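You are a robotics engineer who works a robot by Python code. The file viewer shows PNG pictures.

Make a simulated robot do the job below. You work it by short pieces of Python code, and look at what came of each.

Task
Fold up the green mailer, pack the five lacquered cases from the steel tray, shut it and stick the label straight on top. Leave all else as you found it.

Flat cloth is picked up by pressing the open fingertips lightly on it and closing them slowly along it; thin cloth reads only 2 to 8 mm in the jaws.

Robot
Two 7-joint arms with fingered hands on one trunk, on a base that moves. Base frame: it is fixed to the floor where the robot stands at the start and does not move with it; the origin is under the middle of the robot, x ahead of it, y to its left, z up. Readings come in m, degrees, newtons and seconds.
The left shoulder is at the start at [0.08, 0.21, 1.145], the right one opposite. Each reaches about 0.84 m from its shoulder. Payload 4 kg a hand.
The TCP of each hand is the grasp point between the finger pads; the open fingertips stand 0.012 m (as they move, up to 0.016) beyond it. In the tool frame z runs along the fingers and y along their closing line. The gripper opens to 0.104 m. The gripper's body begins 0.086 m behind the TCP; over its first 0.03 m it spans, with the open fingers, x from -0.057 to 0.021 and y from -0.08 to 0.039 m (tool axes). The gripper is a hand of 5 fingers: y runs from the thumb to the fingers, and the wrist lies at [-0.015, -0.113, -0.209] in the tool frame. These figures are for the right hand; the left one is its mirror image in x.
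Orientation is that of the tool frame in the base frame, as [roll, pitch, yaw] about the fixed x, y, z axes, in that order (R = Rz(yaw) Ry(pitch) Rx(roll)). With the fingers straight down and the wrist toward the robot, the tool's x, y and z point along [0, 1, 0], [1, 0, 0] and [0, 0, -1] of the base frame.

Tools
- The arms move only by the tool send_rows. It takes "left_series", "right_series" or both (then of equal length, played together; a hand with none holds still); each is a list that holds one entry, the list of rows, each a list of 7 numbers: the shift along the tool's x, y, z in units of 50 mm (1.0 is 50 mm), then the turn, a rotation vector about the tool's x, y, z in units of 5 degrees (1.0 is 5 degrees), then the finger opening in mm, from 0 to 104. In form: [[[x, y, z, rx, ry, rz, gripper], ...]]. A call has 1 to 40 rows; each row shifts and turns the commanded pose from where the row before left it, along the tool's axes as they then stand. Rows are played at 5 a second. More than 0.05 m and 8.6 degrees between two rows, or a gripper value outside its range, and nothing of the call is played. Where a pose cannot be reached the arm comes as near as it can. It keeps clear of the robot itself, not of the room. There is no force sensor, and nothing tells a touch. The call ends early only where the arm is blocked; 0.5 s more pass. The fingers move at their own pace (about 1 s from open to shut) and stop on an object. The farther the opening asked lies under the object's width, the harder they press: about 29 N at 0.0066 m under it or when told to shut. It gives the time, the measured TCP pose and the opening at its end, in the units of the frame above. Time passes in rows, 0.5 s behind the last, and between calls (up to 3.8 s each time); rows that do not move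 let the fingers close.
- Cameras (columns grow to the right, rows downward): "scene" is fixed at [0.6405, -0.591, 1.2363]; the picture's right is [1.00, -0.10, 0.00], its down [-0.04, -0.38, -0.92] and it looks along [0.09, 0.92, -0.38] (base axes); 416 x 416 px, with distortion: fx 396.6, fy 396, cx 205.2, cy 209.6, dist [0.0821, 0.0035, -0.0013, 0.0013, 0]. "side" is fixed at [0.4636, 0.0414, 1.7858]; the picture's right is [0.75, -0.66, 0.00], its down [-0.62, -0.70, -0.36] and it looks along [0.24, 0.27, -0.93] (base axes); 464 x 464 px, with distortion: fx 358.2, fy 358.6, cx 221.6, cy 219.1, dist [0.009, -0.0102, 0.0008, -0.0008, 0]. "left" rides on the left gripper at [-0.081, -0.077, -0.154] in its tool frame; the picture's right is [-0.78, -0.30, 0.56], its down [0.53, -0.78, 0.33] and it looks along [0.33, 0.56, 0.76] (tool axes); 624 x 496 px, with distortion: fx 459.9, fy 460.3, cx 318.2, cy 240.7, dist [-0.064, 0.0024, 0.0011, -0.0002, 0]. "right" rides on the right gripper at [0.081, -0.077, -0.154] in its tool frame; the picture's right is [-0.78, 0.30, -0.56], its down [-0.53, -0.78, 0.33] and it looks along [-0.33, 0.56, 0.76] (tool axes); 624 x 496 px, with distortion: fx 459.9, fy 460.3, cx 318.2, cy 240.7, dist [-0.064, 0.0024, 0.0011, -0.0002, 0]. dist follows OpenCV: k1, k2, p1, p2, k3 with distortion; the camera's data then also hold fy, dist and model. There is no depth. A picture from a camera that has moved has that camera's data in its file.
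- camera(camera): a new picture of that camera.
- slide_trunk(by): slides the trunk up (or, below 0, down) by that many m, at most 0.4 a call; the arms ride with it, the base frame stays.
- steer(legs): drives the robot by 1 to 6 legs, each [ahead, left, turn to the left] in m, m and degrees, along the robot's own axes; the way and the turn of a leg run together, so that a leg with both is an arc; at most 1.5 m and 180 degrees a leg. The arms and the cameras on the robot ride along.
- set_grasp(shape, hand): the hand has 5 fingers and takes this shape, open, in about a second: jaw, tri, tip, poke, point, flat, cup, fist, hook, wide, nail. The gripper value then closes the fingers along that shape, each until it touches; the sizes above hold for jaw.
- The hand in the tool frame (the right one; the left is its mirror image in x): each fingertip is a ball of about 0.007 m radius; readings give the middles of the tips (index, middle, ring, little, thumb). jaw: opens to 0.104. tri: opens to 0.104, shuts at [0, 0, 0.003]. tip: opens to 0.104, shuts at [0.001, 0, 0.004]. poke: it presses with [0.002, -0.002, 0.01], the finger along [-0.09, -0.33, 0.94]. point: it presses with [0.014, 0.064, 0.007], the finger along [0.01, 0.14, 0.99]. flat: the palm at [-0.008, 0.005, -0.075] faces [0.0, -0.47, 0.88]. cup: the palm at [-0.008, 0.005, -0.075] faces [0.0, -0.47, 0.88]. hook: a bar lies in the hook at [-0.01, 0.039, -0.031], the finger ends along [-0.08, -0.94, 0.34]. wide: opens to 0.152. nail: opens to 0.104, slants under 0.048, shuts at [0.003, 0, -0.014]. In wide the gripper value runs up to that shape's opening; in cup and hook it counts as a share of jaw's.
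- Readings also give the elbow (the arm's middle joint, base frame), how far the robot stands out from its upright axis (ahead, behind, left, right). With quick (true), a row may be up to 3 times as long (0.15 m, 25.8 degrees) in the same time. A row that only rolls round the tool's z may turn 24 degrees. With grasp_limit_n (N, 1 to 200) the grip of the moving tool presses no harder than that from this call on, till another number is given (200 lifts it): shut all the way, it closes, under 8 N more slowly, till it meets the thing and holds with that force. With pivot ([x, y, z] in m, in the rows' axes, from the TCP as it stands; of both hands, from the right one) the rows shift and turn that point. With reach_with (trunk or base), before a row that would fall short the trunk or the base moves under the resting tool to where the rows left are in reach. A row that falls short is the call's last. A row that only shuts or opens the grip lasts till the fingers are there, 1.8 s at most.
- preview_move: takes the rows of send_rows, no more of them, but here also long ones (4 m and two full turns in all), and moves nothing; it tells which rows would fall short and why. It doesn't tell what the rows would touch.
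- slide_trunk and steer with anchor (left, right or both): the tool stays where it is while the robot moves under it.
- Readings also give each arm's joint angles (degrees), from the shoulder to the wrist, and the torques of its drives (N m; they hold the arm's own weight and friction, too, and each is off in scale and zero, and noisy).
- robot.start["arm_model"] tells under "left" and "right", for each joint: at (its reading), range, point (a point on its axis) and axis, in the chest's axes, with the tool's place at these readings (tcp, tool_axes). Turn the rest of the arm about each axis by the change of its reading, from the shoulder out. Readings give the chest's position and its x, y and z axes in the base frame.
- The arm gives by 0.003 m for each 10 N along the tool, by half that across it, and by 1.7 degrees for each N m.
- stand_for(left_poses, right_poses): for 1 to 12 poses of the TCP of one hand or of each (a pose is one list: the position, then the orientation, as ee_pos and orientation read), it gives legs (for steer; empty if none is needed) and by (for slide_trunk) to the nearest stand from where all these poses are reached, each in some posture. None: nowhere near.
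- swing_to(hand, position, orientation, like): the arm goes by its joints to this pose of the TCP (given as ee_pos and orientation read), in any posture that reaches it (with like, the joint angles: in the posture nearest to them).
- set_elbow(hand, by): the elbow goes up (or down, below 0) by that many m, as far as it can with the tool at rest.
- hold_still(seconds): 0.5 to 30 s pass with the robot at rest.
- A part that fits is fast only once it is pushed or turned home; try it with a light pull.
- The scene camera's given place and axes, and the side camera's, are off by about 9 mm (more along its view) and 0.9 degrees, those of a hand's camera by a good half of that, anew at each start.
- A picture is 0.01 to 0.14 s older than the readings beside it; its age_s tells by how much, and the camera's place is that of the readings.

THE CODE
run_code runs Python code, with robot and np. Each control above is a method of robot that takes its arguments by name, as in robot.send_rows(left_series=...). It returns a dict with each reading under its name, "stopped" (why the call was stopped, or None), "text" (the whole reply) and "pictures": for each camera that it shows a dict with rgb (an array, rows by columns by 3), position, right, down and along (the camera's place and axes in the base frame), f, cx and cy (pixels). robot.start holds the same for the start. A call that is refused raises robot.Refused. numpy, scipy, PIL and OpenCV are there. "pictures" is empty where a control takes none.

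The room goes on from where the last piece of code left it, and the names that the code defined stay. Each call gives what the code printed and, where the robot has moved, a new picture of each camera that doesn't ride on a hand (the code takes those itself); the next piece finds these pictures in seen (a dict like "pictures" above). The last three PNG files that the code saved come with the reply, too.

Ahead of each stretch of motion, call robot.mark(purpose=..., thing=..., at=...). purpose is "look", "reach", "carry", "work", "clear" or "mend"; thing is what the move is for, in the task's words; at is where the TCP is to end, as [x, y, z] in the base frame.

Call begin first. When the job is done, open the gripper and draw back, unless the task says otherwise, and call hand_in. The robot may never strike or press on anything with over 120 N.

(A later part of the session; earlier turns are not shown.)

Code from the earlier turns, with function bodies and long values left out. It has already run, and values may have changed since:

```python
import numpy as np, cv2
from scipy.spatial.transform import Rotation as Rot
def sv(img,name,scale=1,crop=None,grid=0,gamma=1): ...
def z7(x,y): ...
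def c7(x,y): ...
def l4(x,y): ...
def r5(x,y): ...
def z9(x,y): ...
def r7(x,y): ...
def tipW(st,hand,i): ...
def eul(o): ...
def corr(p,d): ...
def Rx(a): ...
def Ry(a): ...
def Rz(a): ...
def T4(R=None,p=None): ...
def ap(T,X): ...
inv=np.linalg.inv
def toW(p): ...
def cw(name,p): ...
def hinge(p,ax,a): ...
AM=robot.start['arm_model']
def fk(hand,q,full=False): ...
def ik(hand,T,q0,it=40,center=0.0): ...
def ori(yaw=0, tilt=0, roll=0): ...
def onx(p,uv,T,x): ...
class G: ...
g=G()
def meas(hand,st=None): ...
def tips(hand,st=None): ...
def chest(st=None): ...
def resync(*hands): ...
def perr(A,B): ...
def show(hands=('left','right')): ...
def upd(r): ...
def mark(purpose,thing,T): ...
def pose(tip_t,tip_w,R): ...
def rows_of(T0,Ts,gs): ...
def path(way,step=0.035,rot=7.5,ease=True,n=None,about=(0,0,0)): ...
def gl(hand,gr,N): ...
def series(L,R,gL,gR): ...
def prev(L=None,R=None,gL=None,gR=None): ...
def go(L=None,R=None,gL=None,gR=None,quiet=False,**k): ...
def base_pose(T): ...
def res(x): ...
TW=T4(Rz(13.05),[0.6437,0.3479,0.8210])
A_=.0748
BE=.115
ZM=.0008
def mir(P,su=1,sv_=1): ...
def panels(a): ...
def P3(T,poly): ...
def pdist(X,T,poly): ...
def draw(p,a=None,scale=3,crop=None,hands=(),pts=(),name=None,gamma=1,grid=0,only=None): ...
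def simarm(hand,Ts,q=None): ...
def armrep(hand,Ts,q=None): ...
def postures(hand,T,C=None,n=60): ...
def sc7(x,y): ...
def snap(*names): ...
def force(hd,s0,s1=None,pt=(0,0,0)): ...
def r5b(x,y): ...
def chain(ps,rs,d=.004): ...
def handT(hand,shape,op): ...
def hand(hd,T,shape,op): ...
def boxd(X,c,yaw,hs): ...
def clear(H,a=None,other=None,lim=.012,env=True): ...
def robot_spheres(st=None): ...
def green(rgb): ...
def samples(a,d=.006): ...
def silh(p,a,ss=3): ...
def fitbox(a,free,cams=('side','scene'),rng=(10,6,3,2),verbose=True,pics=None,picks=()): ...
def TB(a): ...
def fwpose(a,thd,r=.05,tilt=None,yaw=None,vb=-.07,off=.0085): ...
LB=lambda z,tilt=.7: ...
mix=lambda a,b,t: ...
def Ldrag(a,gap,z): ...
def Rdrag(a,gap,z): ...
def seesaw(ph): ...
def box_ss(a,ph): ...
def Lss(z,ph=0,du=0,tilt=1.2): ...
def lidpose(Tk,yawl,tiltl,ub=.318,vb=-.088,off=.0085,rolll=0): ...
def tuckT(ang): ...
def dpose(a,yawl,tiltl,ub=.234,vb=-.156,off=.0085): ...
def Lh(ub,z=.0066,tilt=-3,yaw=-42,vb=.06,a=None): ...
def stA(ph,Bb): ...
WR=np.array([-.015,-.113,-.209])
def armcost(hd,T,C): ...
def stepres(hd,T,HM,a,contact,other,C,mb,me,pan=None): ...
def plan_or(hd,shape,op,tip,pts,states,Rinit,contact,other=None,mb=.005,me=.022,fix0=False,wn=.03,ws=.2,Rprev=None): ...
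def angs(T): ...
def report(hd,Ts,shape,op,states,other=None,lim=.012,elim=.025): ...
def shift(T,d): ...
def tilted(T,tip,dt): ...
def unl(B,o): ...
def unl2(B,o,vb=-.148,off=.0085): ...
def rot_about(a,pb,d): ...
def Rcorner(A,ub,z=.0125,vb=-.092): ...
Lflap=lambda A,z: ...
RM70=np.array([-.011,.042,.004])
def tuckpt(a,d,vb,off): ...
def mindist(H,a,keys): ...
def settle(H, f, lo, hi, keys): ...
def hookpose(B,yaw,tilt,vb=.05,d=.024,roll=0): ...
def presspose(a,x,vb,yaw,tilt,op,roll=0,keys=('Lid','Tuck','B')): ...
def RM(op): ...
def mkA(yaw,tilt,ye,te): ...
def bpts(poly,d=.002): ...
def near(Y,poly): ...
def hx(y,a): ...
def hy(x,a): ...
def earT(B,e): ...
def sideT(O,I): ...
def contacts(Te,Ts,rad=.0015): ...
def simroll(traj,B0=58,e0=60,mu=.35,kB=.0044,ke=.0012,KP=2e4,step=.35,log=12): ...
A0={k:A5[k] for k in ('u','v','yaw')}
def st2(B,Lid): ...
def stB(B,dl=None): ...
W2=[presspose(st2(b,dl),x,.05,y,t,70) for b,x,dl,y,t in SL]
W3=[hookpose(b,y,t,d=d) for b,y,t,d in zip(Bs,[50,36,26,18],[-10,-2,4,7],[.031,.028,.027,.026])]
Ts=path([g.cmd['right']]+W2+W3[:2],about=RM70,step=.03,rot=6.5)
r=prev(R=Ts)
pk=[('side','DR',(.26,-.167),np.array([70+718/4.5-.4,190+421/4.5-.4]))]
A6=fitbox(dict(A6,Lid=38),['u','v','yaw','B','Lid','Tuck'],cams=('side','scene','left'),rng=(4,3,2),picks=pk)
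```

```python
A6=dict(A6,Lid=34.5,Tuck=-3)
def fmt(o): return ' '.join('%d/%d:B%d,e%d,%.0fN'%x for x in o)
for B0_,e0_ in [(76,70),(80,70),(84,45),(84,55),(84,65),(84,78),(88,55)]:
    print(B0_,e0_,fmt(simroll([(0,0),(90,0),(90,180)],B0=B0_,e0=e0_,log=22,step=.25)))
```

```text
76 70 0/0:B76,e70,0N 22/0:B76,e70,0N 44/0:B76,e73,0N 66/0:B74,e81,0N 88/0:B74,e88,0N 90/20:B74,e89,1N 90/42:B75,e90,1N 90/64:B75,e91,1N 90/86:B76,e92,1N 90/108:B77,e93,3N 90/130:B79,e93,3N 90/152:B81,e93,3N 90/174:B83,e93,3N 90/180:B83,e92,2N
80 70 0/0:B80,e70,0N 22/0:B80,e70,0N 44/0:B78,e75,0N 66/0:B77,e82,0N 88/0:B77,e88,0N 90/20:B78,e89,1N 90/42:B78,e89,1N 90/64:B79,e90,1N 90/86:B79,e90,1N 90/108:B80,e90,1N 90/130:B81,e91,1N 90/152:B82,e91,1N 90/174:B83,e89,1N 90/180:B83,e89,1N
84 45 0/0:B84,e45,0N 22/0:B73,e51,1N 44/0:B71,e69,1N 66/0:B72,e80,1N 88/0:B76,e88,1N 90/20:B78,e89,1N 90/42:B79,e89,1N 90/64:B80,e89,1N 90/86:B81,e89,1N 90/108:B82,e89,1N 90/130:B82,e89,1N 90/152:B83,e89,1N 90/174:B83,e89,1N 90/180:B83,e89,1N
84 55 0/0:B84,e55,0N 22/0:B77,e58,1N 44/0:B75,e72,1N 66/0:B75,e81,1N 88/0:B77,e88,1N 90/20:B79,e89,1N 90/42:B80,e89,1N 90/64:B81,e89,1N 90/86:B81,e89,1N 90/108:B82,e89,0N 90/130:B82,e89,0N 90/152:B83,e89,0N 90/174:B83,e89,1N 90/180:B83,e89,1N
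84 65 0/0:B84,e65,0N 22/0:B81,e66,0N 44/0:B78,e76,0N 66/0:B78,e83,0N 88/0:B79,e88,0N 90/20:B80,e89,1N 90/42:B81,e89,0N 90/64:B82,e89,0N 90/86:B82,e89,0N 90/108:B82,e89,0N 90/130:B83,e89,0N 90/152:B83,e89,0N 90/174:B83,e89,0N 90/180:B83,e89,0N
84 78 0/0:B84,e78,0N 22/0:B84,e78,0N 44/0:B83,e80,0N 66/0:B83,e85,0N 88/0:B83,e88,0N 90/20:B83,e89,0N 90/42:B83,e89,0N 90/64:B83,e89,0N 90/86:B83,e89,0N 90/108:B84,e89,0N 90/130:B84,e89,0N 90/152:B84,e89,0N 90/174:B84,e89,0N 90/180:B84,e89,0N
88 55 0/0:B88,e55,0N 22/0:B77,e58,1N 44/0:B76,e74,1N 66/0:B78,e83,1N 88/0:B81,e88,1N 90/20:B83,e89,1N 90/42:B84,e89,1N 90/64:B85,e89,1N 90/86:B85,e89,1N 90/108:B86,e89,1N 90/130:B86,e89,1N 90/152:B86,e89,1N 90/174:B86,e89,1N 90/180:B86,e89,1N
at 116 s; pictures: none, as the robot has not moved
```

```python
def earpose(a,name,t,s,lean,face=1):
    """TCP on the ear's mid-plane, t from its hinge, s up the wall; face=1: fingers on the outer face; wrist leans out along the ear"""
    Te=panels(a)[name][0]; su=1 if name[1]=='B' else -1; sv_=1 if name[2]=='L' else -1
    p=ap(Te,[su*(A_+s),sv_*(BE+t),ZM]); up=Te[:3,0]*su; out=Te[:3,1]*sv_; y=-Te[:3,2]*face
    z=-(up*np.cos(np.radians(lean))+out*np.sin(np.radians(lean)))
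    return T4(np.stack([np.cross(y,z),y,z],1),p)
def about_L(a,d):
    pb=np.array([.04,.232,0]); T=T4(Rz(a['yaw']),[a['u'],a['v'],0]); c=ap(T,pb); T2=hinge(c,[0,0,1],d)@T
    return dict(a,u=T2[0,3],v=T2[1,3],yaw=a['yaw']+d)
S0=dict(A6,eBR=0,eBL=0,F=0)
es=[0,15,30,45,60,75,92]
SE=[dict(about_L(S0,-5.0*e/92),eBR=e) for e in es]
LEAN=54
WE=[earpose(a,'eBR',.048,.0395,LEAN) for a in SE]
HL=hand('left',meas('left'),'jaw',40)
report('right',WE,'jaw',1.5,SE,HL,lim=.035,elim=.05)
print(SE[-1]); print([ap(T,WR).round(3) for T in (WE[0],WE[-1])])
pre=WE[0]@T4(None,[0,0,-.055])
cur=g.cmd['right']; w1=shift(cur,[-.005,-.03,.035]); 
w2=pose([0,0,0],[-.10,-.17,.265],ori(20,0,25)); w3=pose([0,0,0],[-.05,-.235,.15],ori(7,0,46))
TsA=path([cur,w1,w2,w3,pre,WE[0]],step=.04,rot=8)
opsA=list(np.interp(np.arange(len(TsA)),[0,3,len(TsA)-6],[70,70,30]))
print(len(TsA)); report('right',TsA,'jaw',opsA,[S0]*len(TsA),HL,lim=.02,elim=.04)
TsB=path(WE,step=.02,rot=7.5); print(len(TsB))
r=prev(R=TsA+TsB); armrep('right',TsA+TsB)
```

```text
0 (5, 1, 54) {'B': ('i3', 34.2), 'eBR': ('i3', -0.0), 'OR': ('l3', 11.1), 'MR': ('l3', 11.0), 'IR': ('l3', 10.8), 'disp': ('palm', -11.4), 'label': ('palm', -4.8)}
1 (-10, 1, 54) {'B': ('i3', 34.2), 'eBR': ('i3', 0.0), 'OR': ('l3', 8.2), 'MR': ('l3', 5.2), 'IR': ('l3', 4.7), 'table': ('l3', 5.8), 'disp': ('palm', 7.8), 'label': ('palm', -1.4)}
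2 (-26, 1, 54) {'B': ('i3', 34.2), 'eBR': ('m3', -0.0), 'OR': ('l3', 5.2), 'MR': ('l3', 4.5), 'IR': ('l3', 4.7), 'table': ('l3', 5.5), 'disp': ('m1', 34.1), 'label': ('palm', 16.6)}
3 (-42, 1, 54) {'B': ('i3', 34.2), 'eBR': ('i3', -0.0), 'OR': ('l3', 4.3), 'MR': ('l3', 6.0), 'IR': ('l3', 8.9), 'table': ('l3', 5.3), 'label': ('m1', 44.0)}
4 (-58, 1, 55) {'base': ('t3', 31.0), 'B': ('i3', 34.2), 'Tuck': ('cam', 33.0), 'eBR': ('i3', 0.0), 'OR': ('l3', 4.1), 'MR': ('l2', 13.0), 'IR': ('l2', 16.7), 'table': ('l3', 5.2)}
5 (-74, 0, 55) {'base': ('r3', 20.1), 'B': ('i3', 34.2), 'Tuck': ('cam', 26.4), 'eBR': ('i3', 0.0), 'OR': ('l3', 4.0), 'MR': ('l2', 27.0), 'IR': ('l1', 31.7), 'table': ('l3', 5.1)}
6 (-92, 0, 55) {'base': ('l3', 4.9), 'B': ('i3', 34.2), 'Lid': ('cam', 26.3), 'Tuck': ('cam', 9.4), 'eBR': ('i3', 0.0), 'OR': ('l3', 4.0), 'table': ('l3', 5.0)}
{'u': np.float64(-0.14629202649398096), 'v': np.float64(-0.012188737900619875), 'yaw': -0.4388138277663405, 'B': 90.60156930629208, 'Lid': 34.5, 'Tuck': -3, 'F': 0, 'eBL': 0, 'eBR': 92}
[array([-0.138, -0.358,  0.15 ]), array([-0.295, -0.005,  0.149])]
15
0 (36, -2, 0) {'Tuck': ('t3', 11.2)}
1 (36, -2, 0) {}
2 (33, -1, 5) {}
3 (29, 0, 11) {}
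4 (26, 0, 16) {}
5 (22, 0, 22) {}
6 (19, 0, 27) {}
7 (16, 1, 33) {}
8 (12, 1, 38) {}
9 (9, 0, 43) {}
10 (7, 0, 48) {'disp': ('l3', 39.1)}
11 (6, 1, 52) {'disp': ('l1', 16.3), 'label': ('palm', 26.3)}
12 (5, 1, 54) {'disp': ('palm', -7.8), 'label': ('palm', 1.5)}
13 (5, 1, 54) {'eBR': ('t3', 13.7), 'disp': ('palm', -12.9), 'label': ('palm', -4.0)}
14 (5, 1, 54) {'eBR': ('i3', 14.2), 'disp': ('palm', -11.4), 'label': ('palm', -4.8)}
15
preview: right hand would fall short: row 29, 30 (row 29: the arm would meet the other arm; short by 0.005 m and 5.0 degrees; another posture of the arm reaches the last pose; with reach_with the robot looks for a place from which the rows are in reach)
right fingertips at the last pose, as now bent (base frame): [[0.569, 0.158, 0.864], [0.56, 0.156, 0.85], [0.548, 0.152, 0.839], [0.528, 0.148, 0.834], [0.549, 0.24, 0.86]]
right rows 30 maxerr 0.0019 minmargin 0.0 q end [ -80.   87.  147.   97.  138.  -31. -133.] elbow [-0.44  0.09  0.39] min elbow z 0.248
at 116 s; pictures: scene, side
```

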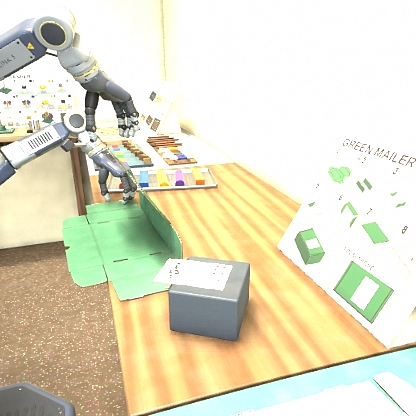

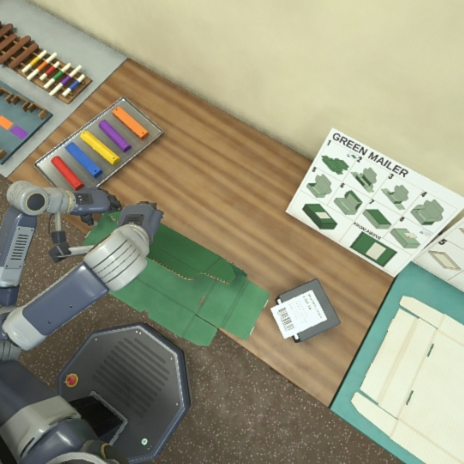

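```python
es=[0,15,30,45,60,75,90]; leans=[30,36,44,51,55,57,57]
SE=[dict(about_L(S0,-5.0*e/90),eBR=e) for e in es]
def earpose2(a,name,t,s,lean,face=1,piv=(0,0,.003)):
    T=earpose(a,name,t,s,lean,face); return T@T4(None,-np.array(piv))
WE=[earpose2(a,'eBR',.047,.0385,l) for a,l in zip(SE,leans)]
report('right',WE,'jaw',1.5,SE,HL,lim=.035,elim=.05)
pre=WE[0]@T4(None,[0,0,-.05])
report('right',[pre,WE[0]@T4(None,[0,0,-.025]),WE[0]],'jaw',30,[S0]*3,HL,lim=.035,elim=.05)
def swivel(hd,T,C=None,n=40,seed=0):
    C=chest() if C is None else C; rg=np.array(AM[hd]['range']); rs=np.random.RandomState(seed); out=[]
    for i in range(n):
        q,e,m=ik(hd,inv(C)@T,rs.uniform(rg[:,0]*.7+rg[:,1]*.0,rg[:,1]*.7),30)
        if e<1e-3 and m>4: out.append((q,m,ap(C,fk(hd,q,True)[1][3])))
    return sorted(out,key=lambda o:o[2][1])
for T in (WE[0],WE[-1]):
    for q,m,el in swivel('right',T,n=30)[::2]: print(q.round(0),round(m),el.round(2))
    print()
```

```text
0 (5, 1, 30) {'B': ('i3', 34.3), 'eBR': ('i3', 0.0), 'OR': ('r3', 21.0), 'MR': ('r3', 22.1), 'IR': ('r3', 23.0), 'DR': ('t0', 21.1), 'disp': ('palm', 31.1), 'label': ('palm', 44.0)}
1 (-11, 1, 36) {'B': ('i3', 34.5), 'eBR': ('i3', -0.0), 'OR': ('r3', 17.2), 'MR': ('r3', 17.3), 'IR': ('l3', 18.1), 'DR': ('t0', 21.1), 'disp': ('palm', 16.5), 'label': ('palm', 19.6)}
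2 (-27, 1, 44) {'B': ('i3', 34.9), 'eBR': ('i3', -0.0), 'OR': ('l3', 13.9), 'MR': ('l3', 12.1), 'IR': ('l3', 12.0), 'DR': ('t0', 32.5), 'disp': ('r1', 39.3), 'label': ('palm', 21.7)}
3 (-42, 1, 51) {'eBR': ('i3', -0.0), 'OR': ('l3', 7.0), 'MR': ('l3', 7.7), 'IR': ('l3', 10.7), 'label': ('m1', 45.3)}
4 (-58, 1, 56) {'base': ('t3', 31.9), 'eBR': ('i3', -0.0), 'OR': ('l3', 4.3), 'MR': ('l2', 12.7), 'IR': ('l2', 16.3), 'table': ('l3', 5.3)}
5 (-74, 0, 58) {'base': ('r3', 20.0), 'eBR': ('i3', 0.0), 'OR': ('l3', 2.9), 'MR': ('l2', 25.1), 'IR': ('l1', 29.6), 'table': ('l3', 3.9)}
6 (-90, 0, 58) {'base': ('l3', 5.4), 'Tuck': ('cam', 22.4), 'eFR': ('l1', 33.0), 'eBR': ('m3', -0.0), 'OR': ('l3', 2.8), 'table': ('l3', 3.9)}
0 (5, 1, 30) {'eBR': ('m3', 27.1), 'DR': ('t2', 27.5), 'disp': ('l2', 47.4)}
1 (5, 1, 30) {'eBR': ('m3', 14.3), 'DR': ('t0', 25.0), 'disp': ('palm', 41.0)}
2 (5, 1, 30) {'eBR': ('m3', 14.2), 'OR': ('r3', 27.7), 'MR': ('r3', 30.0), 'IR': ('r3', 30.7), 'DR': ('t0', 20.5), 'disp': ('palm', 31.1), 'label': ('palm', 44.0)}
[  50.   93. -133.   91.  -10.   -0.  146.] 14 [-0.3  -0.45  0.42]
[ 50.  23. -46.  91.  46. -70.   3.] 45 [-0.43 -0.3   0.11]
[ 27.  18. -16.  91.  39. -76.  -4.] 39 [-0.42 -0.25  0.1 ]
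[ 24.  18. -11.  91.  38. -77.  -5.] 38 [-0.42 -0.24  0.1 ]
[-24.  25.  52.  91.  23. -86. -21.] 29 [-0.38 -0.15  0.11]
[-29.  28.  61.  91.  19. -88. -25.] 27 [-0.37 -0.13  0.12]
[-34.  33.  70.  91.  13. -89. -30.] 26 [-0.36 -0.1   0.14]
[-35.  36.  74.  91.  11. -90. -32.] 25 [-0.35 -0.09  0.15]

[-100.   -4.   49.   98.  -62.  -95.  156.] 7 [-0.49 -0.25  0.09]
[-80.  -3.  30.  98. 117.  94. -25.] 21 [-0.5  -0.24  0.09]
[-48.  -3.  -0.  98. -65. -92. 155.] 17 [-0.51 -0.23  0.09]
[ 46. -23. -73.  98.  96.  70. -32.] 43 [-0.58 -0.13  0.12]
[ 56. -37. -68.  98. -97. -55. 149.] 23 [-0.6  -0.06  0.16]
[  58.  -41.  -67.   98. -102.  -51.  150.] 22 [-0.6  -0.04  0.17]
[ 66. -52. -61.  98.  63.  39. -25.] 14 [-0.6   0.01  0.22]
[-91.  78. 139.  98. -19.  25.  35.] 8 [-0.5   0.09  0.34]
at 116 s; pictures: none, as the robot has not moved
```

```python
mark('reach','back right ear of the green mailer',WE[0])
r=upd(robot.set_elbow(hand='right',by=-0.16)); print(r['text'][:300]); show(('right',))
cur=g.cmd['right']; w1=shift(cur,[-.005,-.03,.03])
w2=pose([0,0,0],[-.10,-.17,.262],ori(18,0,14)); w3=pose([0,0,0],[-.045,-.222,.155],ori(7,1,27))
TsA=path([cur,w1,w2,w3,pre,WE[0]],step=.04,rot=8)
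opsA=list(np.interp(np.arange(len(TsA)),[0,3,len(TsA)-6],[70,70,28]))
print(len(TsA)); report('right',TsA,'jaw',opsA,[S0]*len(TsA),HL,lim=.025,elim=.035)
TsB=path(WE,step=.02,rot=7.5); print(len(TsB))
r=prev(R=TsA+TsB); armrep('right',TsA); armrep('right',TsA+TsB)
```

```text
time: 117.7
left_ee_pos: [0.468, 0.5405, 0.8353]
left_orientation: [-178.2, -0.1, 71.6]
left_finger_gap: 0.04
left_shape: jaw
left_fingertips: [[-0.0057, 0.0271, 0.0038], [0.0117, 0.0271, 0.003], [0.0268, 0.0281, 0.0002], [0.0428, 0.0299, -0.0122], [-0.0006, -0.0281, 0.0025]]
left_joint angles: [46.
t 117.7 stopped None chest [-0.56   0.005  0.394]
right tcp [-0.1438  0.0193  0.2425] err [ 0.2 -1.2  0.1] [-0.1  0.2 -0.1] gap 0.0692 q [-65.4, 57.3, 42.8, 110.7, -32.6, -114.5, -34.7] elbow [-0.391  0.018  0.221]
   tips [[-0.1139, 0.0486, 0.2373], [-0.1034, 0.0352, 0.2369], [-0.093, 0.0229, 0.2412], [-0.0828, 0.0096, 0.2531], [-0.1787, -0.0057, 0.2413]]
   tool tips [[0.0063, 0.0416, 0.0036], [-0.0107, 0.0422, 0.004], [-0.0268, 0.0433, -0.0004], [-0.0435, 0.0433, -0.0123], [0.0002, -0.0429, 0.0028]] tau [0.05, 12.31, -2.75, 2.27, 0.44, 0.77, -0.21]
14
0 (36, -2, 0) {'Tuck': ('t3', 10.8)}
1 (36, -2, 0) {}
2 (32, -1, 3) {}
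3 (28, -1, 6) {'Tuck': ('t3', 20.9)}
4 (24, 0, 10) {}
5 (20, 0, 13) {}
6 (16, 0, 16) {}
7 (13, 1, 20) {}
8 (10, 1, 24) {}
9 (7, 1, 27) {}
10 (6, 1, 29) {}
11 (5, 1, 30) {'eBR': ('m3', 21.7)}
12 (5, 1, 30) {'eBR': ('t3', 13.0), 'DR': ('t0', 23.3)}
13 (5, 1, 30) {'eBR': ('i3', 13.3), 'DR': ('t0', 20.5), 'disp': ('palm', 31.1)}
16
preview: every row is in reach
right fingertips at the last pose, as now bent (base frame): [[0.57, 0.156, 0.865], [0.561, 0.154, 0.85], [0.55, 0.15, 0.839], [0.531, 0.145, 0.832], [0.547, 0.238, 0.86]]
right rows 14 maxerr 0.0 minmargin 1.5 q end [-35.  67. 107.  91. -20. -87. -64.] elbow [-0.26 -0.03  0.28] min elbow z 0.251
right rows 30 maxerr 0.0014 minmargin 0.0 q end [ -83.   84.  147.   98.  135.  -31. -126.] elbow [-0.45  0.09  0.38] min elbow z 0.24
at 118 s; pictures: scene, side
```

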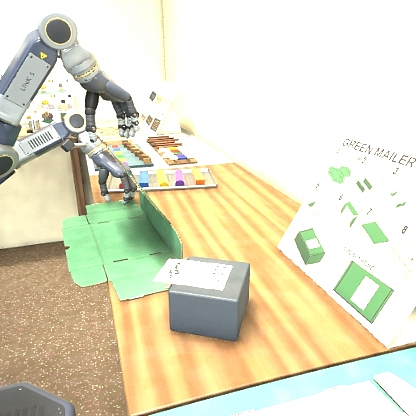

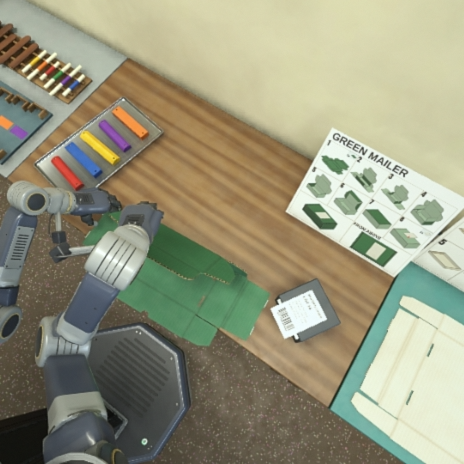

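```python
mark('reach','back right ear of the green mailer',WE[0])
TsA1=path([cur,w1,w2,TsA[8]],step=.042,rot=8); print(len(TsA1))
go(R=TsA1,gR=list(np.linspace(70,34,len(TsA1))))
snap('side','scene','right')
A7=fitbox(S0,['u','v','yaw','B'],cams=('side','scene'),rng=(4,3,2))
draw(g.pics['right'],dict(A7),1.6,name='a.png')
```

```text
10
t 120.3 stopped None chest [-0.561  0.002  0.395]
right tcp [-0.0544 -0.2166  0.1863] err [-0.3  0.8 -0.3] [ 0.  -0.2 -0. ] gap 0.0346 q [-28.8, 94.5, 99.0, 100.9, -51.4, -95.6, -74.7] elbow [-0.231 -0.047  0.421]
   tips [[-0.0318, -0.2058, 0.1853], [-0.0294, -0.2211, 0.1779], [-0.0255, -0.2374, 0.1766], [-0.0207, -0.2552, 0.1801], [-0.079, -0.2193, 0.1841]]
   tool tips [[0.0058, 0.0241, 0.0042], [-0.0114, 0.0238, 0.0047], [-0.0272, 0.025, -0.0009], [-0.0426, 0.0269, -0.0115], [0.0005, -0.0247, 0.0021]] tau [1.53, 13.68, -4.99, 0.17, 0.9, -0.27, -0.14]
fit {'u': (-125.4, 0.2), 'v': (-14.8, 0.3), 'yaw': (4.4, 0.1), 'B': (91.1, 0.2)} [('side', 150, 1.02), ('scene', 254, 0.99)]
at 120 s; pictures: scene, side, a.png
```

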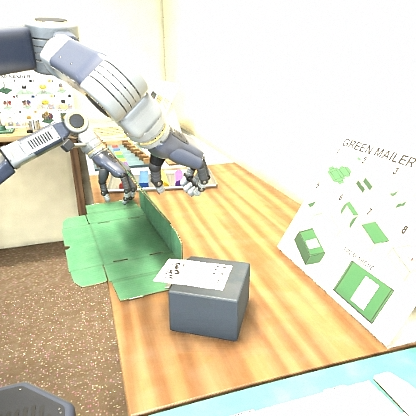

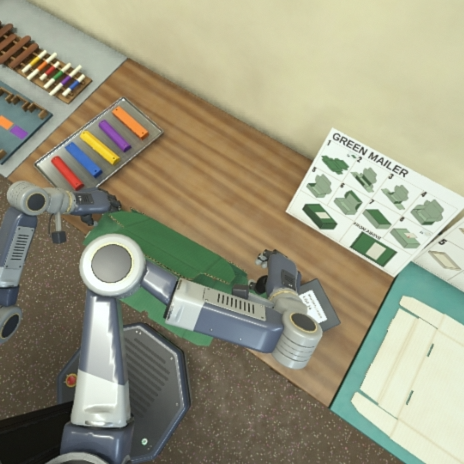

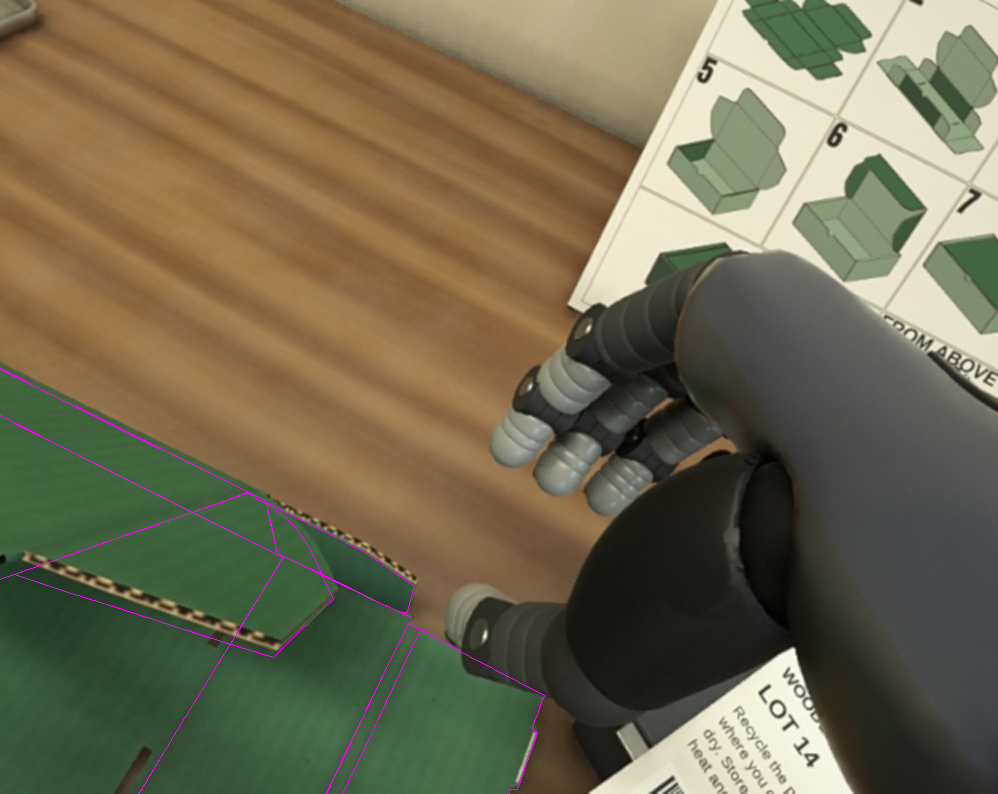

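```python
src=r'''
def swivel_trace(hd,T,q0,dirn=1,steps=60,dq=4.,C=None):
    C=chest() if C is None else C; q=np.array(q0,float); Tc=inv(C)@T; out=[]; nprev=None
    rg=np.array(AM[hd]['range'])
    for i in range(steps):
        for k in range(4):
            F,pts,axs=fk(hd,q,True); e=np.r_[Tc[:3,3]-F[:3,3],0.3*Rot.from_matrix(Tc[:3,:3]@F[:3,:3].T).as_rotvec()]
            J=np.vstack([np.cross(axs,F[:3,3]-pts).T,0.3*axs.T]); q=q+np.degrees(np.linalg.pinv(J,1e-3)@e)
        n=np.linalg.svd(J)[2][-1]
        if nprev is None:
            dz=ap(C,fk(hd,q+n,True)[1][3])[2]-ap(C,fk(hd,q,True)[1][3])[2]; n=n*np.sign(dz)*dirn
        elif n@nprev<0: n=-n
        nprev=n; P=ap(C,fk(hd,q,True)[1]); out.append((q.copy(),np.minimum(q-rg[:,0],rg[:,1]-q).min(),P)); q=q+n*dq
    return out
def armsph(P):
    x,r=chain([P[1],P[3],P[5]],[.065,.06,.05]); return np.array(x),np.array(r),np.array(['arm']*len(x))
'''
open('lib9.py','w').write(src); exec(src)
q0=g.st['right_joint angles']
for nm,T in [('now',g.cmd['right']),('pre',pre),('grasp',WE[0])]:
    q,e,m=ik('right',inv(chest())@T,q0,30)
    print(nm)
    for q_,m_,P in swivel_trace('right',T,q,-1,44,5)[::4]: print('  ',q_.round(0),round(m_),P[3].round(2),clear(armsph(P),S0,lim=.05,env=False))
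```

```text
now
   [-29.  94.  99. 101. -51. -95. -74.] 20 [-0.23 -0.05  0.42] {}
   [ -30.   84.   90.  101.  -41. -103.  -67.] 12 [-0.23 -0.04  0.36] {}
   [ -29.   74.   81.  101.  -30. -109.  -58.] 6 [-0.24 -0.05  0.31] {'Tuck': ('arm', 40.4)}
   [ -27.   64.   73.  101.  -19. -113.  -49.] 2 [-0.25 -0.07  0.26] {'Tuck': ('arm', 25.9)}
   [ -23.   56.   63.  101.   -8. -115.  -39.] 0 [-0.27 -0.1   0.22] {'Tuck': ('arm', 33.1)}
   [ -18.   49.   53.  101.    3. -115.  -30.] 0 [-0.28 -0.13  0.19] {}
   [ -10.   43.   41.  101.   13. -114.  -21.] 1 [-0.29 -0.16  0.17] {}
   [  -1.   39.   28.  101.   22. -112.  -14.] 3 [-0.31 -0.2   0.15] {}
   [   9.   37.   15.  101.   30. -109.   -8.] 6 [-0.32 -0.23  0.14] {}
   [  20.   36.    1.  101.   37. -106.   -2.] 9 [-0.33 -0.26  0.14] {}
   [  30.   36.  -13.  101.   43. -101.    3.] 14 [-0.35 -0.3   0.14] {}
pre
   [-29.  79. 109.  93. -33. -89. -70.] 26 [-0.23 -0.05  0.34] {'Tuck': ('arm', 36.2)}
   [-32.  69.  99.  93. -23. -94. -61.] 21 [-0.25 -0.05  0.29] {'Tuck': ('arm', 17.9)}
   [-33.  59.  90.  93. -12. -97. -51.] 18 [-0.28 -0.05  0.24] {'Tuck': ('arm', 24.2)}
   [-32.  49.  80.  93.  -2. -98. -41.] 17 [-0.3  -0.08  0.2 ] {'Tuck': ('arm', 44.7)}
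   [-28.  40.  69.  93.   8. -98. -32.] 17 [-0.32 -0.1   0.16] {}
   [-22.  33.  57.  93.  17. -96. -24.] 19 [-0.35 -0.14  0.14] {}
   [-13.  28.  43.  93.  24. -93. -18.] 22 [-0.36 -0.17  0.12] {}
   [ -3.  25.  28.  93.  29. -91. -13.] 24 [-0.37 -0.2   0.11] {}
   [  8.  23.  13.  93.  34. -88.  -9.] 27 [-0.38 -0.22  0.11] {}
   [ 20.  23.  -2.  93.  38. -86.  -5.] 29 [-0.39 -0.24  0.11] {}
   [ 32.  23. -17.  93.  42. -83.  -1.] 32 [-0.4  -0.27  0.11] {}
grasp
   [-34.  72. 111.  91. -25. -85. -69.] 30 [-0.25 -0.04  0.31] {'Tuck': ('arm', 11.4)}
   [-37.  62. 102.  91. -15. -88. -59.] 27 [-0.28 -0.03  0.26] {'Tuck': ('arm', 16.9)}
   [-39.  52.  93.  91.  -5. -90. -49.] 25 [-0.31 -0.05  0.21] {'Tuck': ('arm', 38.1)}
   [-38.  42.  82.  91.   5. -90. -39.] 25 [-0.34 -0.07  0.17] {}
   [-34.  33.  70.  91.  14. -89. -30.] 26 [-0.36 -0.11  0.14] {}
   [-27.  26.  57.  91.  21. -86. -23.] 29 [-0.38 -0.14  0.12] {}
   [-18.  22.  42.  91.  26. -84. -17.] 31 [-0.39 -0.17  0.11] {}
   [ -7.  19.  27.  91.  30. -82. -13.] 33 [-0.4  -0.19  0.11] {}
   [  5.  18.  12.  91.  34. -80.  -9.] 35 [-0.41 -0.21  0.1 ] {}
   [ 17.  17.  -4.  91.  37. -77.  -6.] 38 [-0.42 -0.23  0.1 ] {}
   [ 29.  18. -19.  91.  40. -75.  -3.] 40 [-0.42 -0.25  0.1 ] {}
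at 120 s; pictures: none, as the robot has not moved
```

```python
for d,dl in [(.09,0),(.075,0),(.09,6)]:
    T=earpose2(SE[0],'eBR',.047,.0385,30+dl)@T4(None,[0,0,-d]); q,e,m=ik('right',inv(chest())@T,q0,30)
    tr=swivel_trace('right',T,q,-1,44,5)
    print(d,dl,T[:3,3].round(3),'min margin',round(min(t[1] for t in tr)),'min clear',min(clear(armsph(t[2]),S0,lim=1,env=False)['Tuck'][1] for t in tr),'z0',tr[0][2][3].round(3),'zmin',round(min(t[2][3][2] for t in tr),3),clear(hand('right',T,'jaw',30),S0,lim=.04))
```

```text
0.09 0 [-0.036 -0.217  0.12 ] min margin 11 min clear 18.9 z0 [-0.221 -0.064  0.372] zmin 0.119 {'DR': ('t3', 34.4)}
0.075 0 [-0.037 -0.209  0.107] min margin 13 min clear 19.9 z0 [-0.225 -0.059  0.362] zmin 0.115 {'DR': ('t3', 30.9)}
0.09 6 [-0.035 -0.225  0.115] min margin 9 min clear 15.1 z0 [-0.205 -0.096  0.381] zmin 0.119 {'disp': ('l3', 39.9)}
at 120 s; pictures: none, as the robot has not moved
```

```python
Tp=WE[0]@T4(None,[0,0,-.075])
Ts=path([g.cmd['right'],Tp],step=.035); print(len(Ts))
go(R=Ts,gR=28,quiet=True)
el=ap(inv(TW),g.st['right_elbow']); print(el.round(3))
r=upd(robot.set_elbow(hand='right',by=float(round(.118-el[2],3)))); show(('right',))
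snap('side','scene','right','left')
A7=fitbox(S0,['u','v','yaw','B'],cams=('side','scene'),rng=(4,3,2))
draw(g.pics['right'],dict(A7),1.6,name='a.png')
```

```text
5
[-0.217 -0.064  0.387]
t 125.0 stopped None chest [-0.559  0.003  0.394]
right tcp [-0.036  -0.2101  0.1075] err [ 0.5 -0.7  0.7] [-0.1 -0.2 -0.1] gap 0.0287 q [-0.1, 27.9, 27.6, 94.0, 29.1, -95.9, -12.7] elbow [-0.353 -0.197  0.12 ]
   tips [[-0.0153, -0.2013, 0.1075], [-0.014, -0.2156, 0.0988], [-0.0116, -0.232, 0.0947], [-0.0085, -0.2501, 0.0981], [-0.0573, -0.2107, 0.1051]]
   tool tips [[0.0061, 0.0213, 0.0038], [-0.0107, 0.0214, 0.0042], [-0.0271, 0.0224, -0.0005], [-0.0413, 0.0241, -0.0125], [-0.0001, -0.0213, 0.0024]] tau [0.41, 11.27, -0.96, 5.31, 0.99, 0.79, -0.21]
fit {'u': (-126.5, 0.1), 'v': (-14.5, 0.3), 'yaw': (4.4, 0.1), 'B': (89.2, 0.2)} [('side', 225, 0.5), ('scene', 90, 0.52)]
at 125 s; pictures: scene, side, a.png
```

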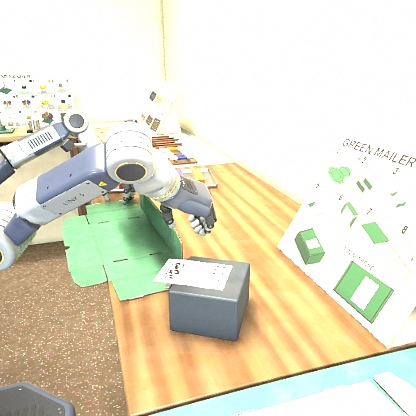

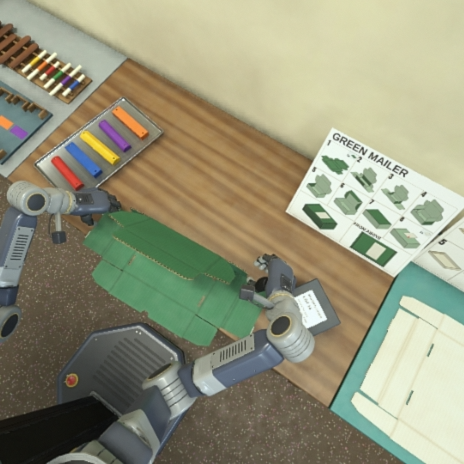

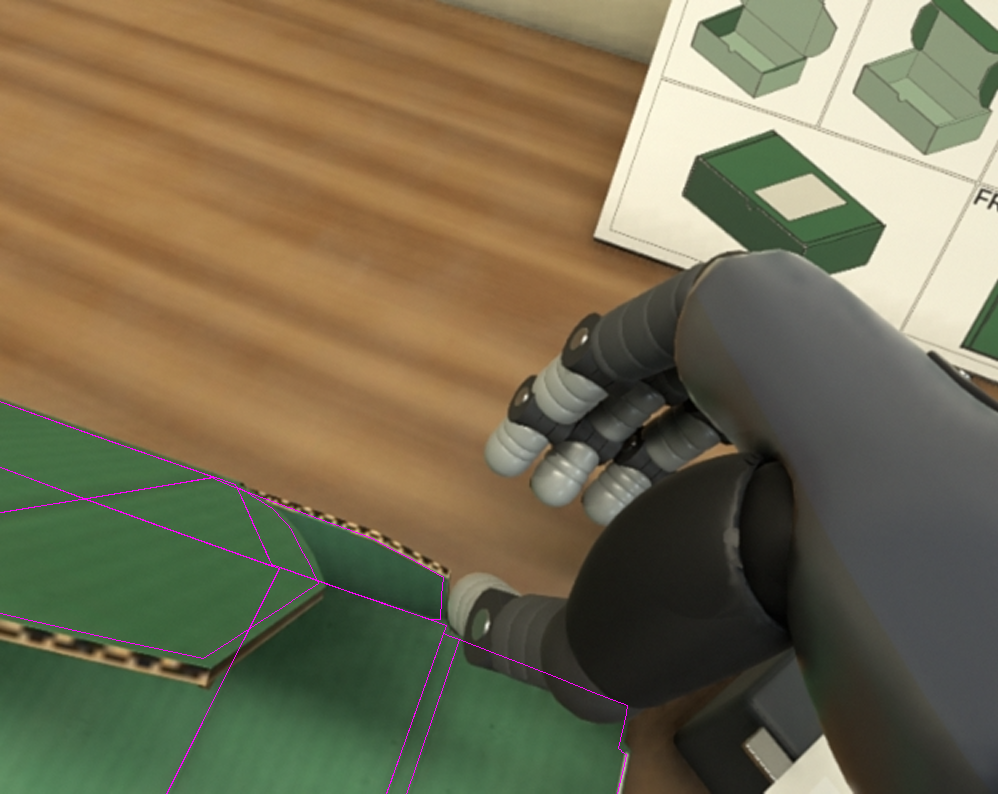

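```python
S0=dict(S0,u=-.1261,v=-.0147,yaw=4.45,B=90.3,Lid=36)
SE=[dict(about_L(S0,-5.0*e/90),eBR=e) for e in es]
WE=[earpose2(a,'eBR',.047,.0385,l) for a,l in zip(SE,leans)]
TsA=path([g.cmd['right'],WE[0]],step=.03); TsB=path(WE,step=.02,rot=7.5)
Ts=TsA+[WE[0]]+TsB; gr=[28]*len(TsA)+[0]*(1+len(TsB))
report('right',WE,'jaw',1.5,SE,HL,lim=.02,elim=.03)
r=prev(R=Ts,gR=gr); armrep('right',Ts)
if 'short' not in r['text']:
    mark('reach','back right ear of the green mailer',WE[0])
    go(R=TsA+[WE[0]],gR=[28]*len(TsA)+[0])
    snap('right','side'); 
    draw(g.pics['right'],dict(S0),1.6,name='a.png')
```

```text
0 (5, 0, 30) {'eBR': ('i3', -0.0)}
1 (-11, 0, 36) {'eBR': ('m3', 0.0), 'OR': ('r3', 17.3), 'MR': ('r3', 17.3), 'IR': ('l3', 18.1), 'disp': ('palm', 16.7), 'label': ('palm', 19.7)}
2 (-27, 0, 44) {'eBR': ('m3', 0.0), 'OR': ('r3', 14.0), 'MR': ('l3', 12.3), 'IR': ('l3', 12.2), 'label': ('l1', 22.1)}
3 (-43, 0, 51) {'eBR': ('i3', -0.0), 'OR': ('l3', 7.3), 'MR': ('l3', 8.0), 'IR': ('l3', 10.9)}
4 (-59, 0, 55) {'eBR': ('i3', -0.0), 'OR': ('l3', 4.6), 'MR': ('l2', 13.0), 'IR': ('l2', 16.6), 'table': ('l3', 5.7)}
5 (-75, 0, 57) {'eBR': ('i3', -0.0), 'OR': ('l3', 3.3), 'table': ('l3', 4.3)}
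6 (-91, 0, 57) {'base': ('l3', 5.7), 'Tuck': ('cam', 17.6), 'eBR': ('i3', -0.0), 'OR': ('l3', 3.3), 'table': ('l3', 4.3)}
preview: every row is in reach
right fingertips at the last pose, as now bent (base frame): [[0.565, 0.177, 0.865], [0.556, 0.175, 0.85], [0.545, 0.171, 0.839], [0.527, 0.165, 0.833], [0.551, 0.218, 0.861]]
right rows 22 maxerr 0.0 minmargin 20.8 q end [ 39. -16. -73.  98. -78. -78. 150.] elbow [-0.56 -0.17  0.11] min elbow z 0.093
t 128.0 stopped None chest [-0.559  0.003  0.394]
right tcp [-0.0377 -0.1722  0.0423] err [ 1.4 -0.3  0.4] [ 0.2 -0.   0.1] gap 0.0 q [-6.0, 19.3, 26.8, 90.6, 30.6, -82.6, -12.9] elbow [-0.401 -0.191  0.105]
   tips [[-0.0337, -0.1667, 0.0406], [-0.0333, -0.1798, 0.0342], [-0.035, -0.1957, 0.0267], [-0.0316, -0.2152, 0.0312], [-0.0461, -0.1715, 0.0414]]
   tool tips [[0.0036, 0.0044, 0.0041], [-0.0109, 0.0037, 0.003], [-0.0282, 0.0007, 0.0016], [-0.043, 0.0026, -0.0122], [0.0008, -0.0084, 0.0014]] tau [0.31, 9.72, -0.68, 5.77, 0.76, 0.76, -0.2]
at 128 s; pictures: scene, side, a.png
```

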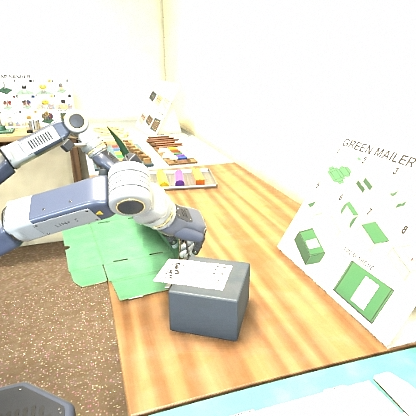

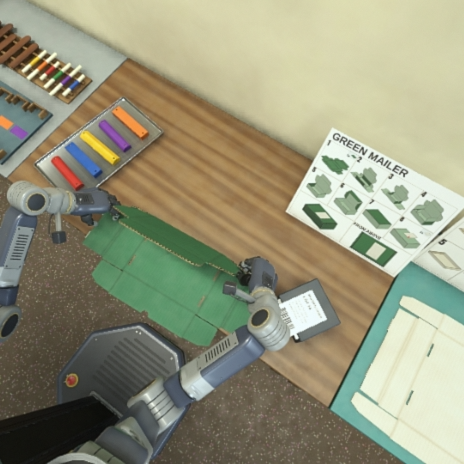

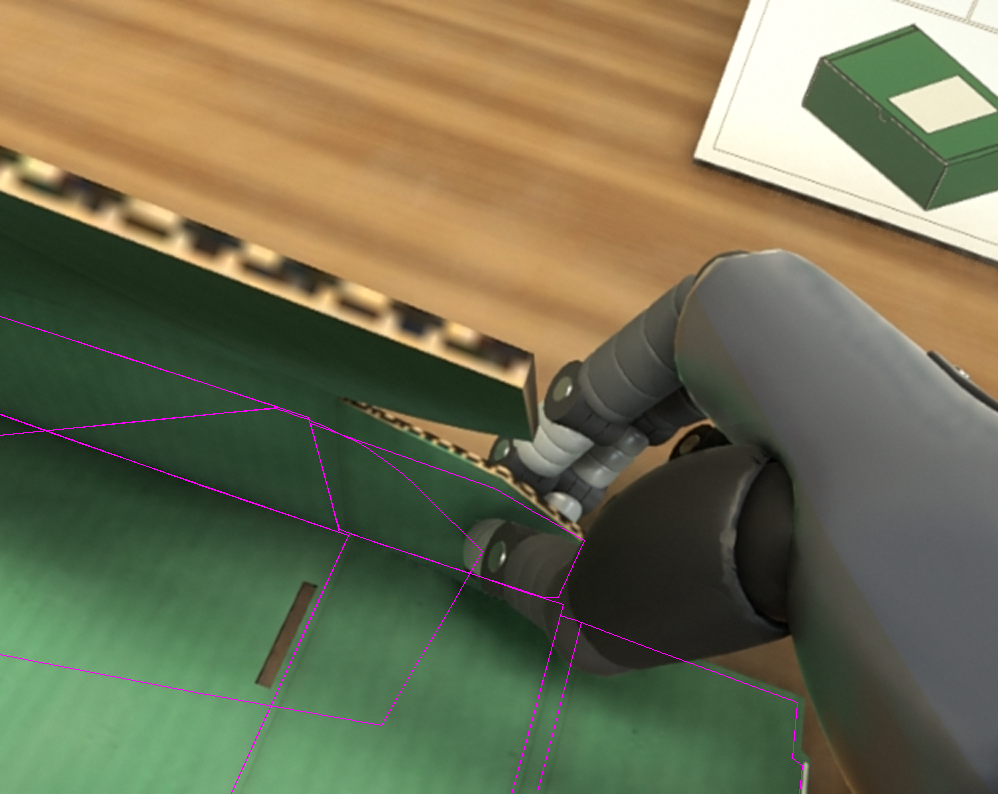

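```python
mark('work','back right ear of the green mailer',WE[-1])
go(R=TsB,gR=0); snap('right','side','scene','left')
A8=fitbox(dict(SE[-1]),['u','v','yaw','B','Lid'],cams=('side','scene','left'))
draw(g.pics['scene'],A8,4,(20,90,250,320),name='a.png',gamma=1.4)
draw(g.pics['side'],A8,4.5,(70,190,290,370),name='b.png')
sv(np.hstack([np.array(draw(g.pics[c],A8,1)) for c in ('left','right')]),'c.png')
```

```text
t 131.9 stopped None chest [-0.559  0.003  0.394]
right tcp [-0.1214 -0.128   0.0408] err [ 1.  -0.8  0.1] [-0.5  0.3 -0.1] gap 0.0 q [15.5, -5.2, -59.3, 97.6, -68.8, -88.4, 152.0] elbow [-0.523 -0.212  0.094]
   tips [[-0.1142, -0.1314, 0.0443], [-0.125, -0.1313, 0.0308], [-0.1374, -0.1302, 0.0176], [-0.1558, -0.1285, 0.0115], [-0.119, -0.1193, 0.0407]]
   tool tips [[0.0069, 0.0034, 0.0042], [-0.0103, 0.0033, 0.0025], [-0.0281, 0.0022, -0.0007], [-0.0433, 0.0006, -0.0128], [0.0013, -0.0087, 0.002]] tau [-0.1, 3.93, -0.81, 6.28, -1.31, 0.39, -0.05]
fit {'u': (-142.9, 0.1), 'v': (-13.7, 0.2), 'yaw': (-0.4, 0.0), 'B': (91.2, 0.1), 'Lid': (33.8, 0.2)} [('side', 246, 0.52), ('scene', 298, 0.53), ('left', 22, 0.82)]
at 132 s; pictures: scene, side, a.png, b.png, c.png
```

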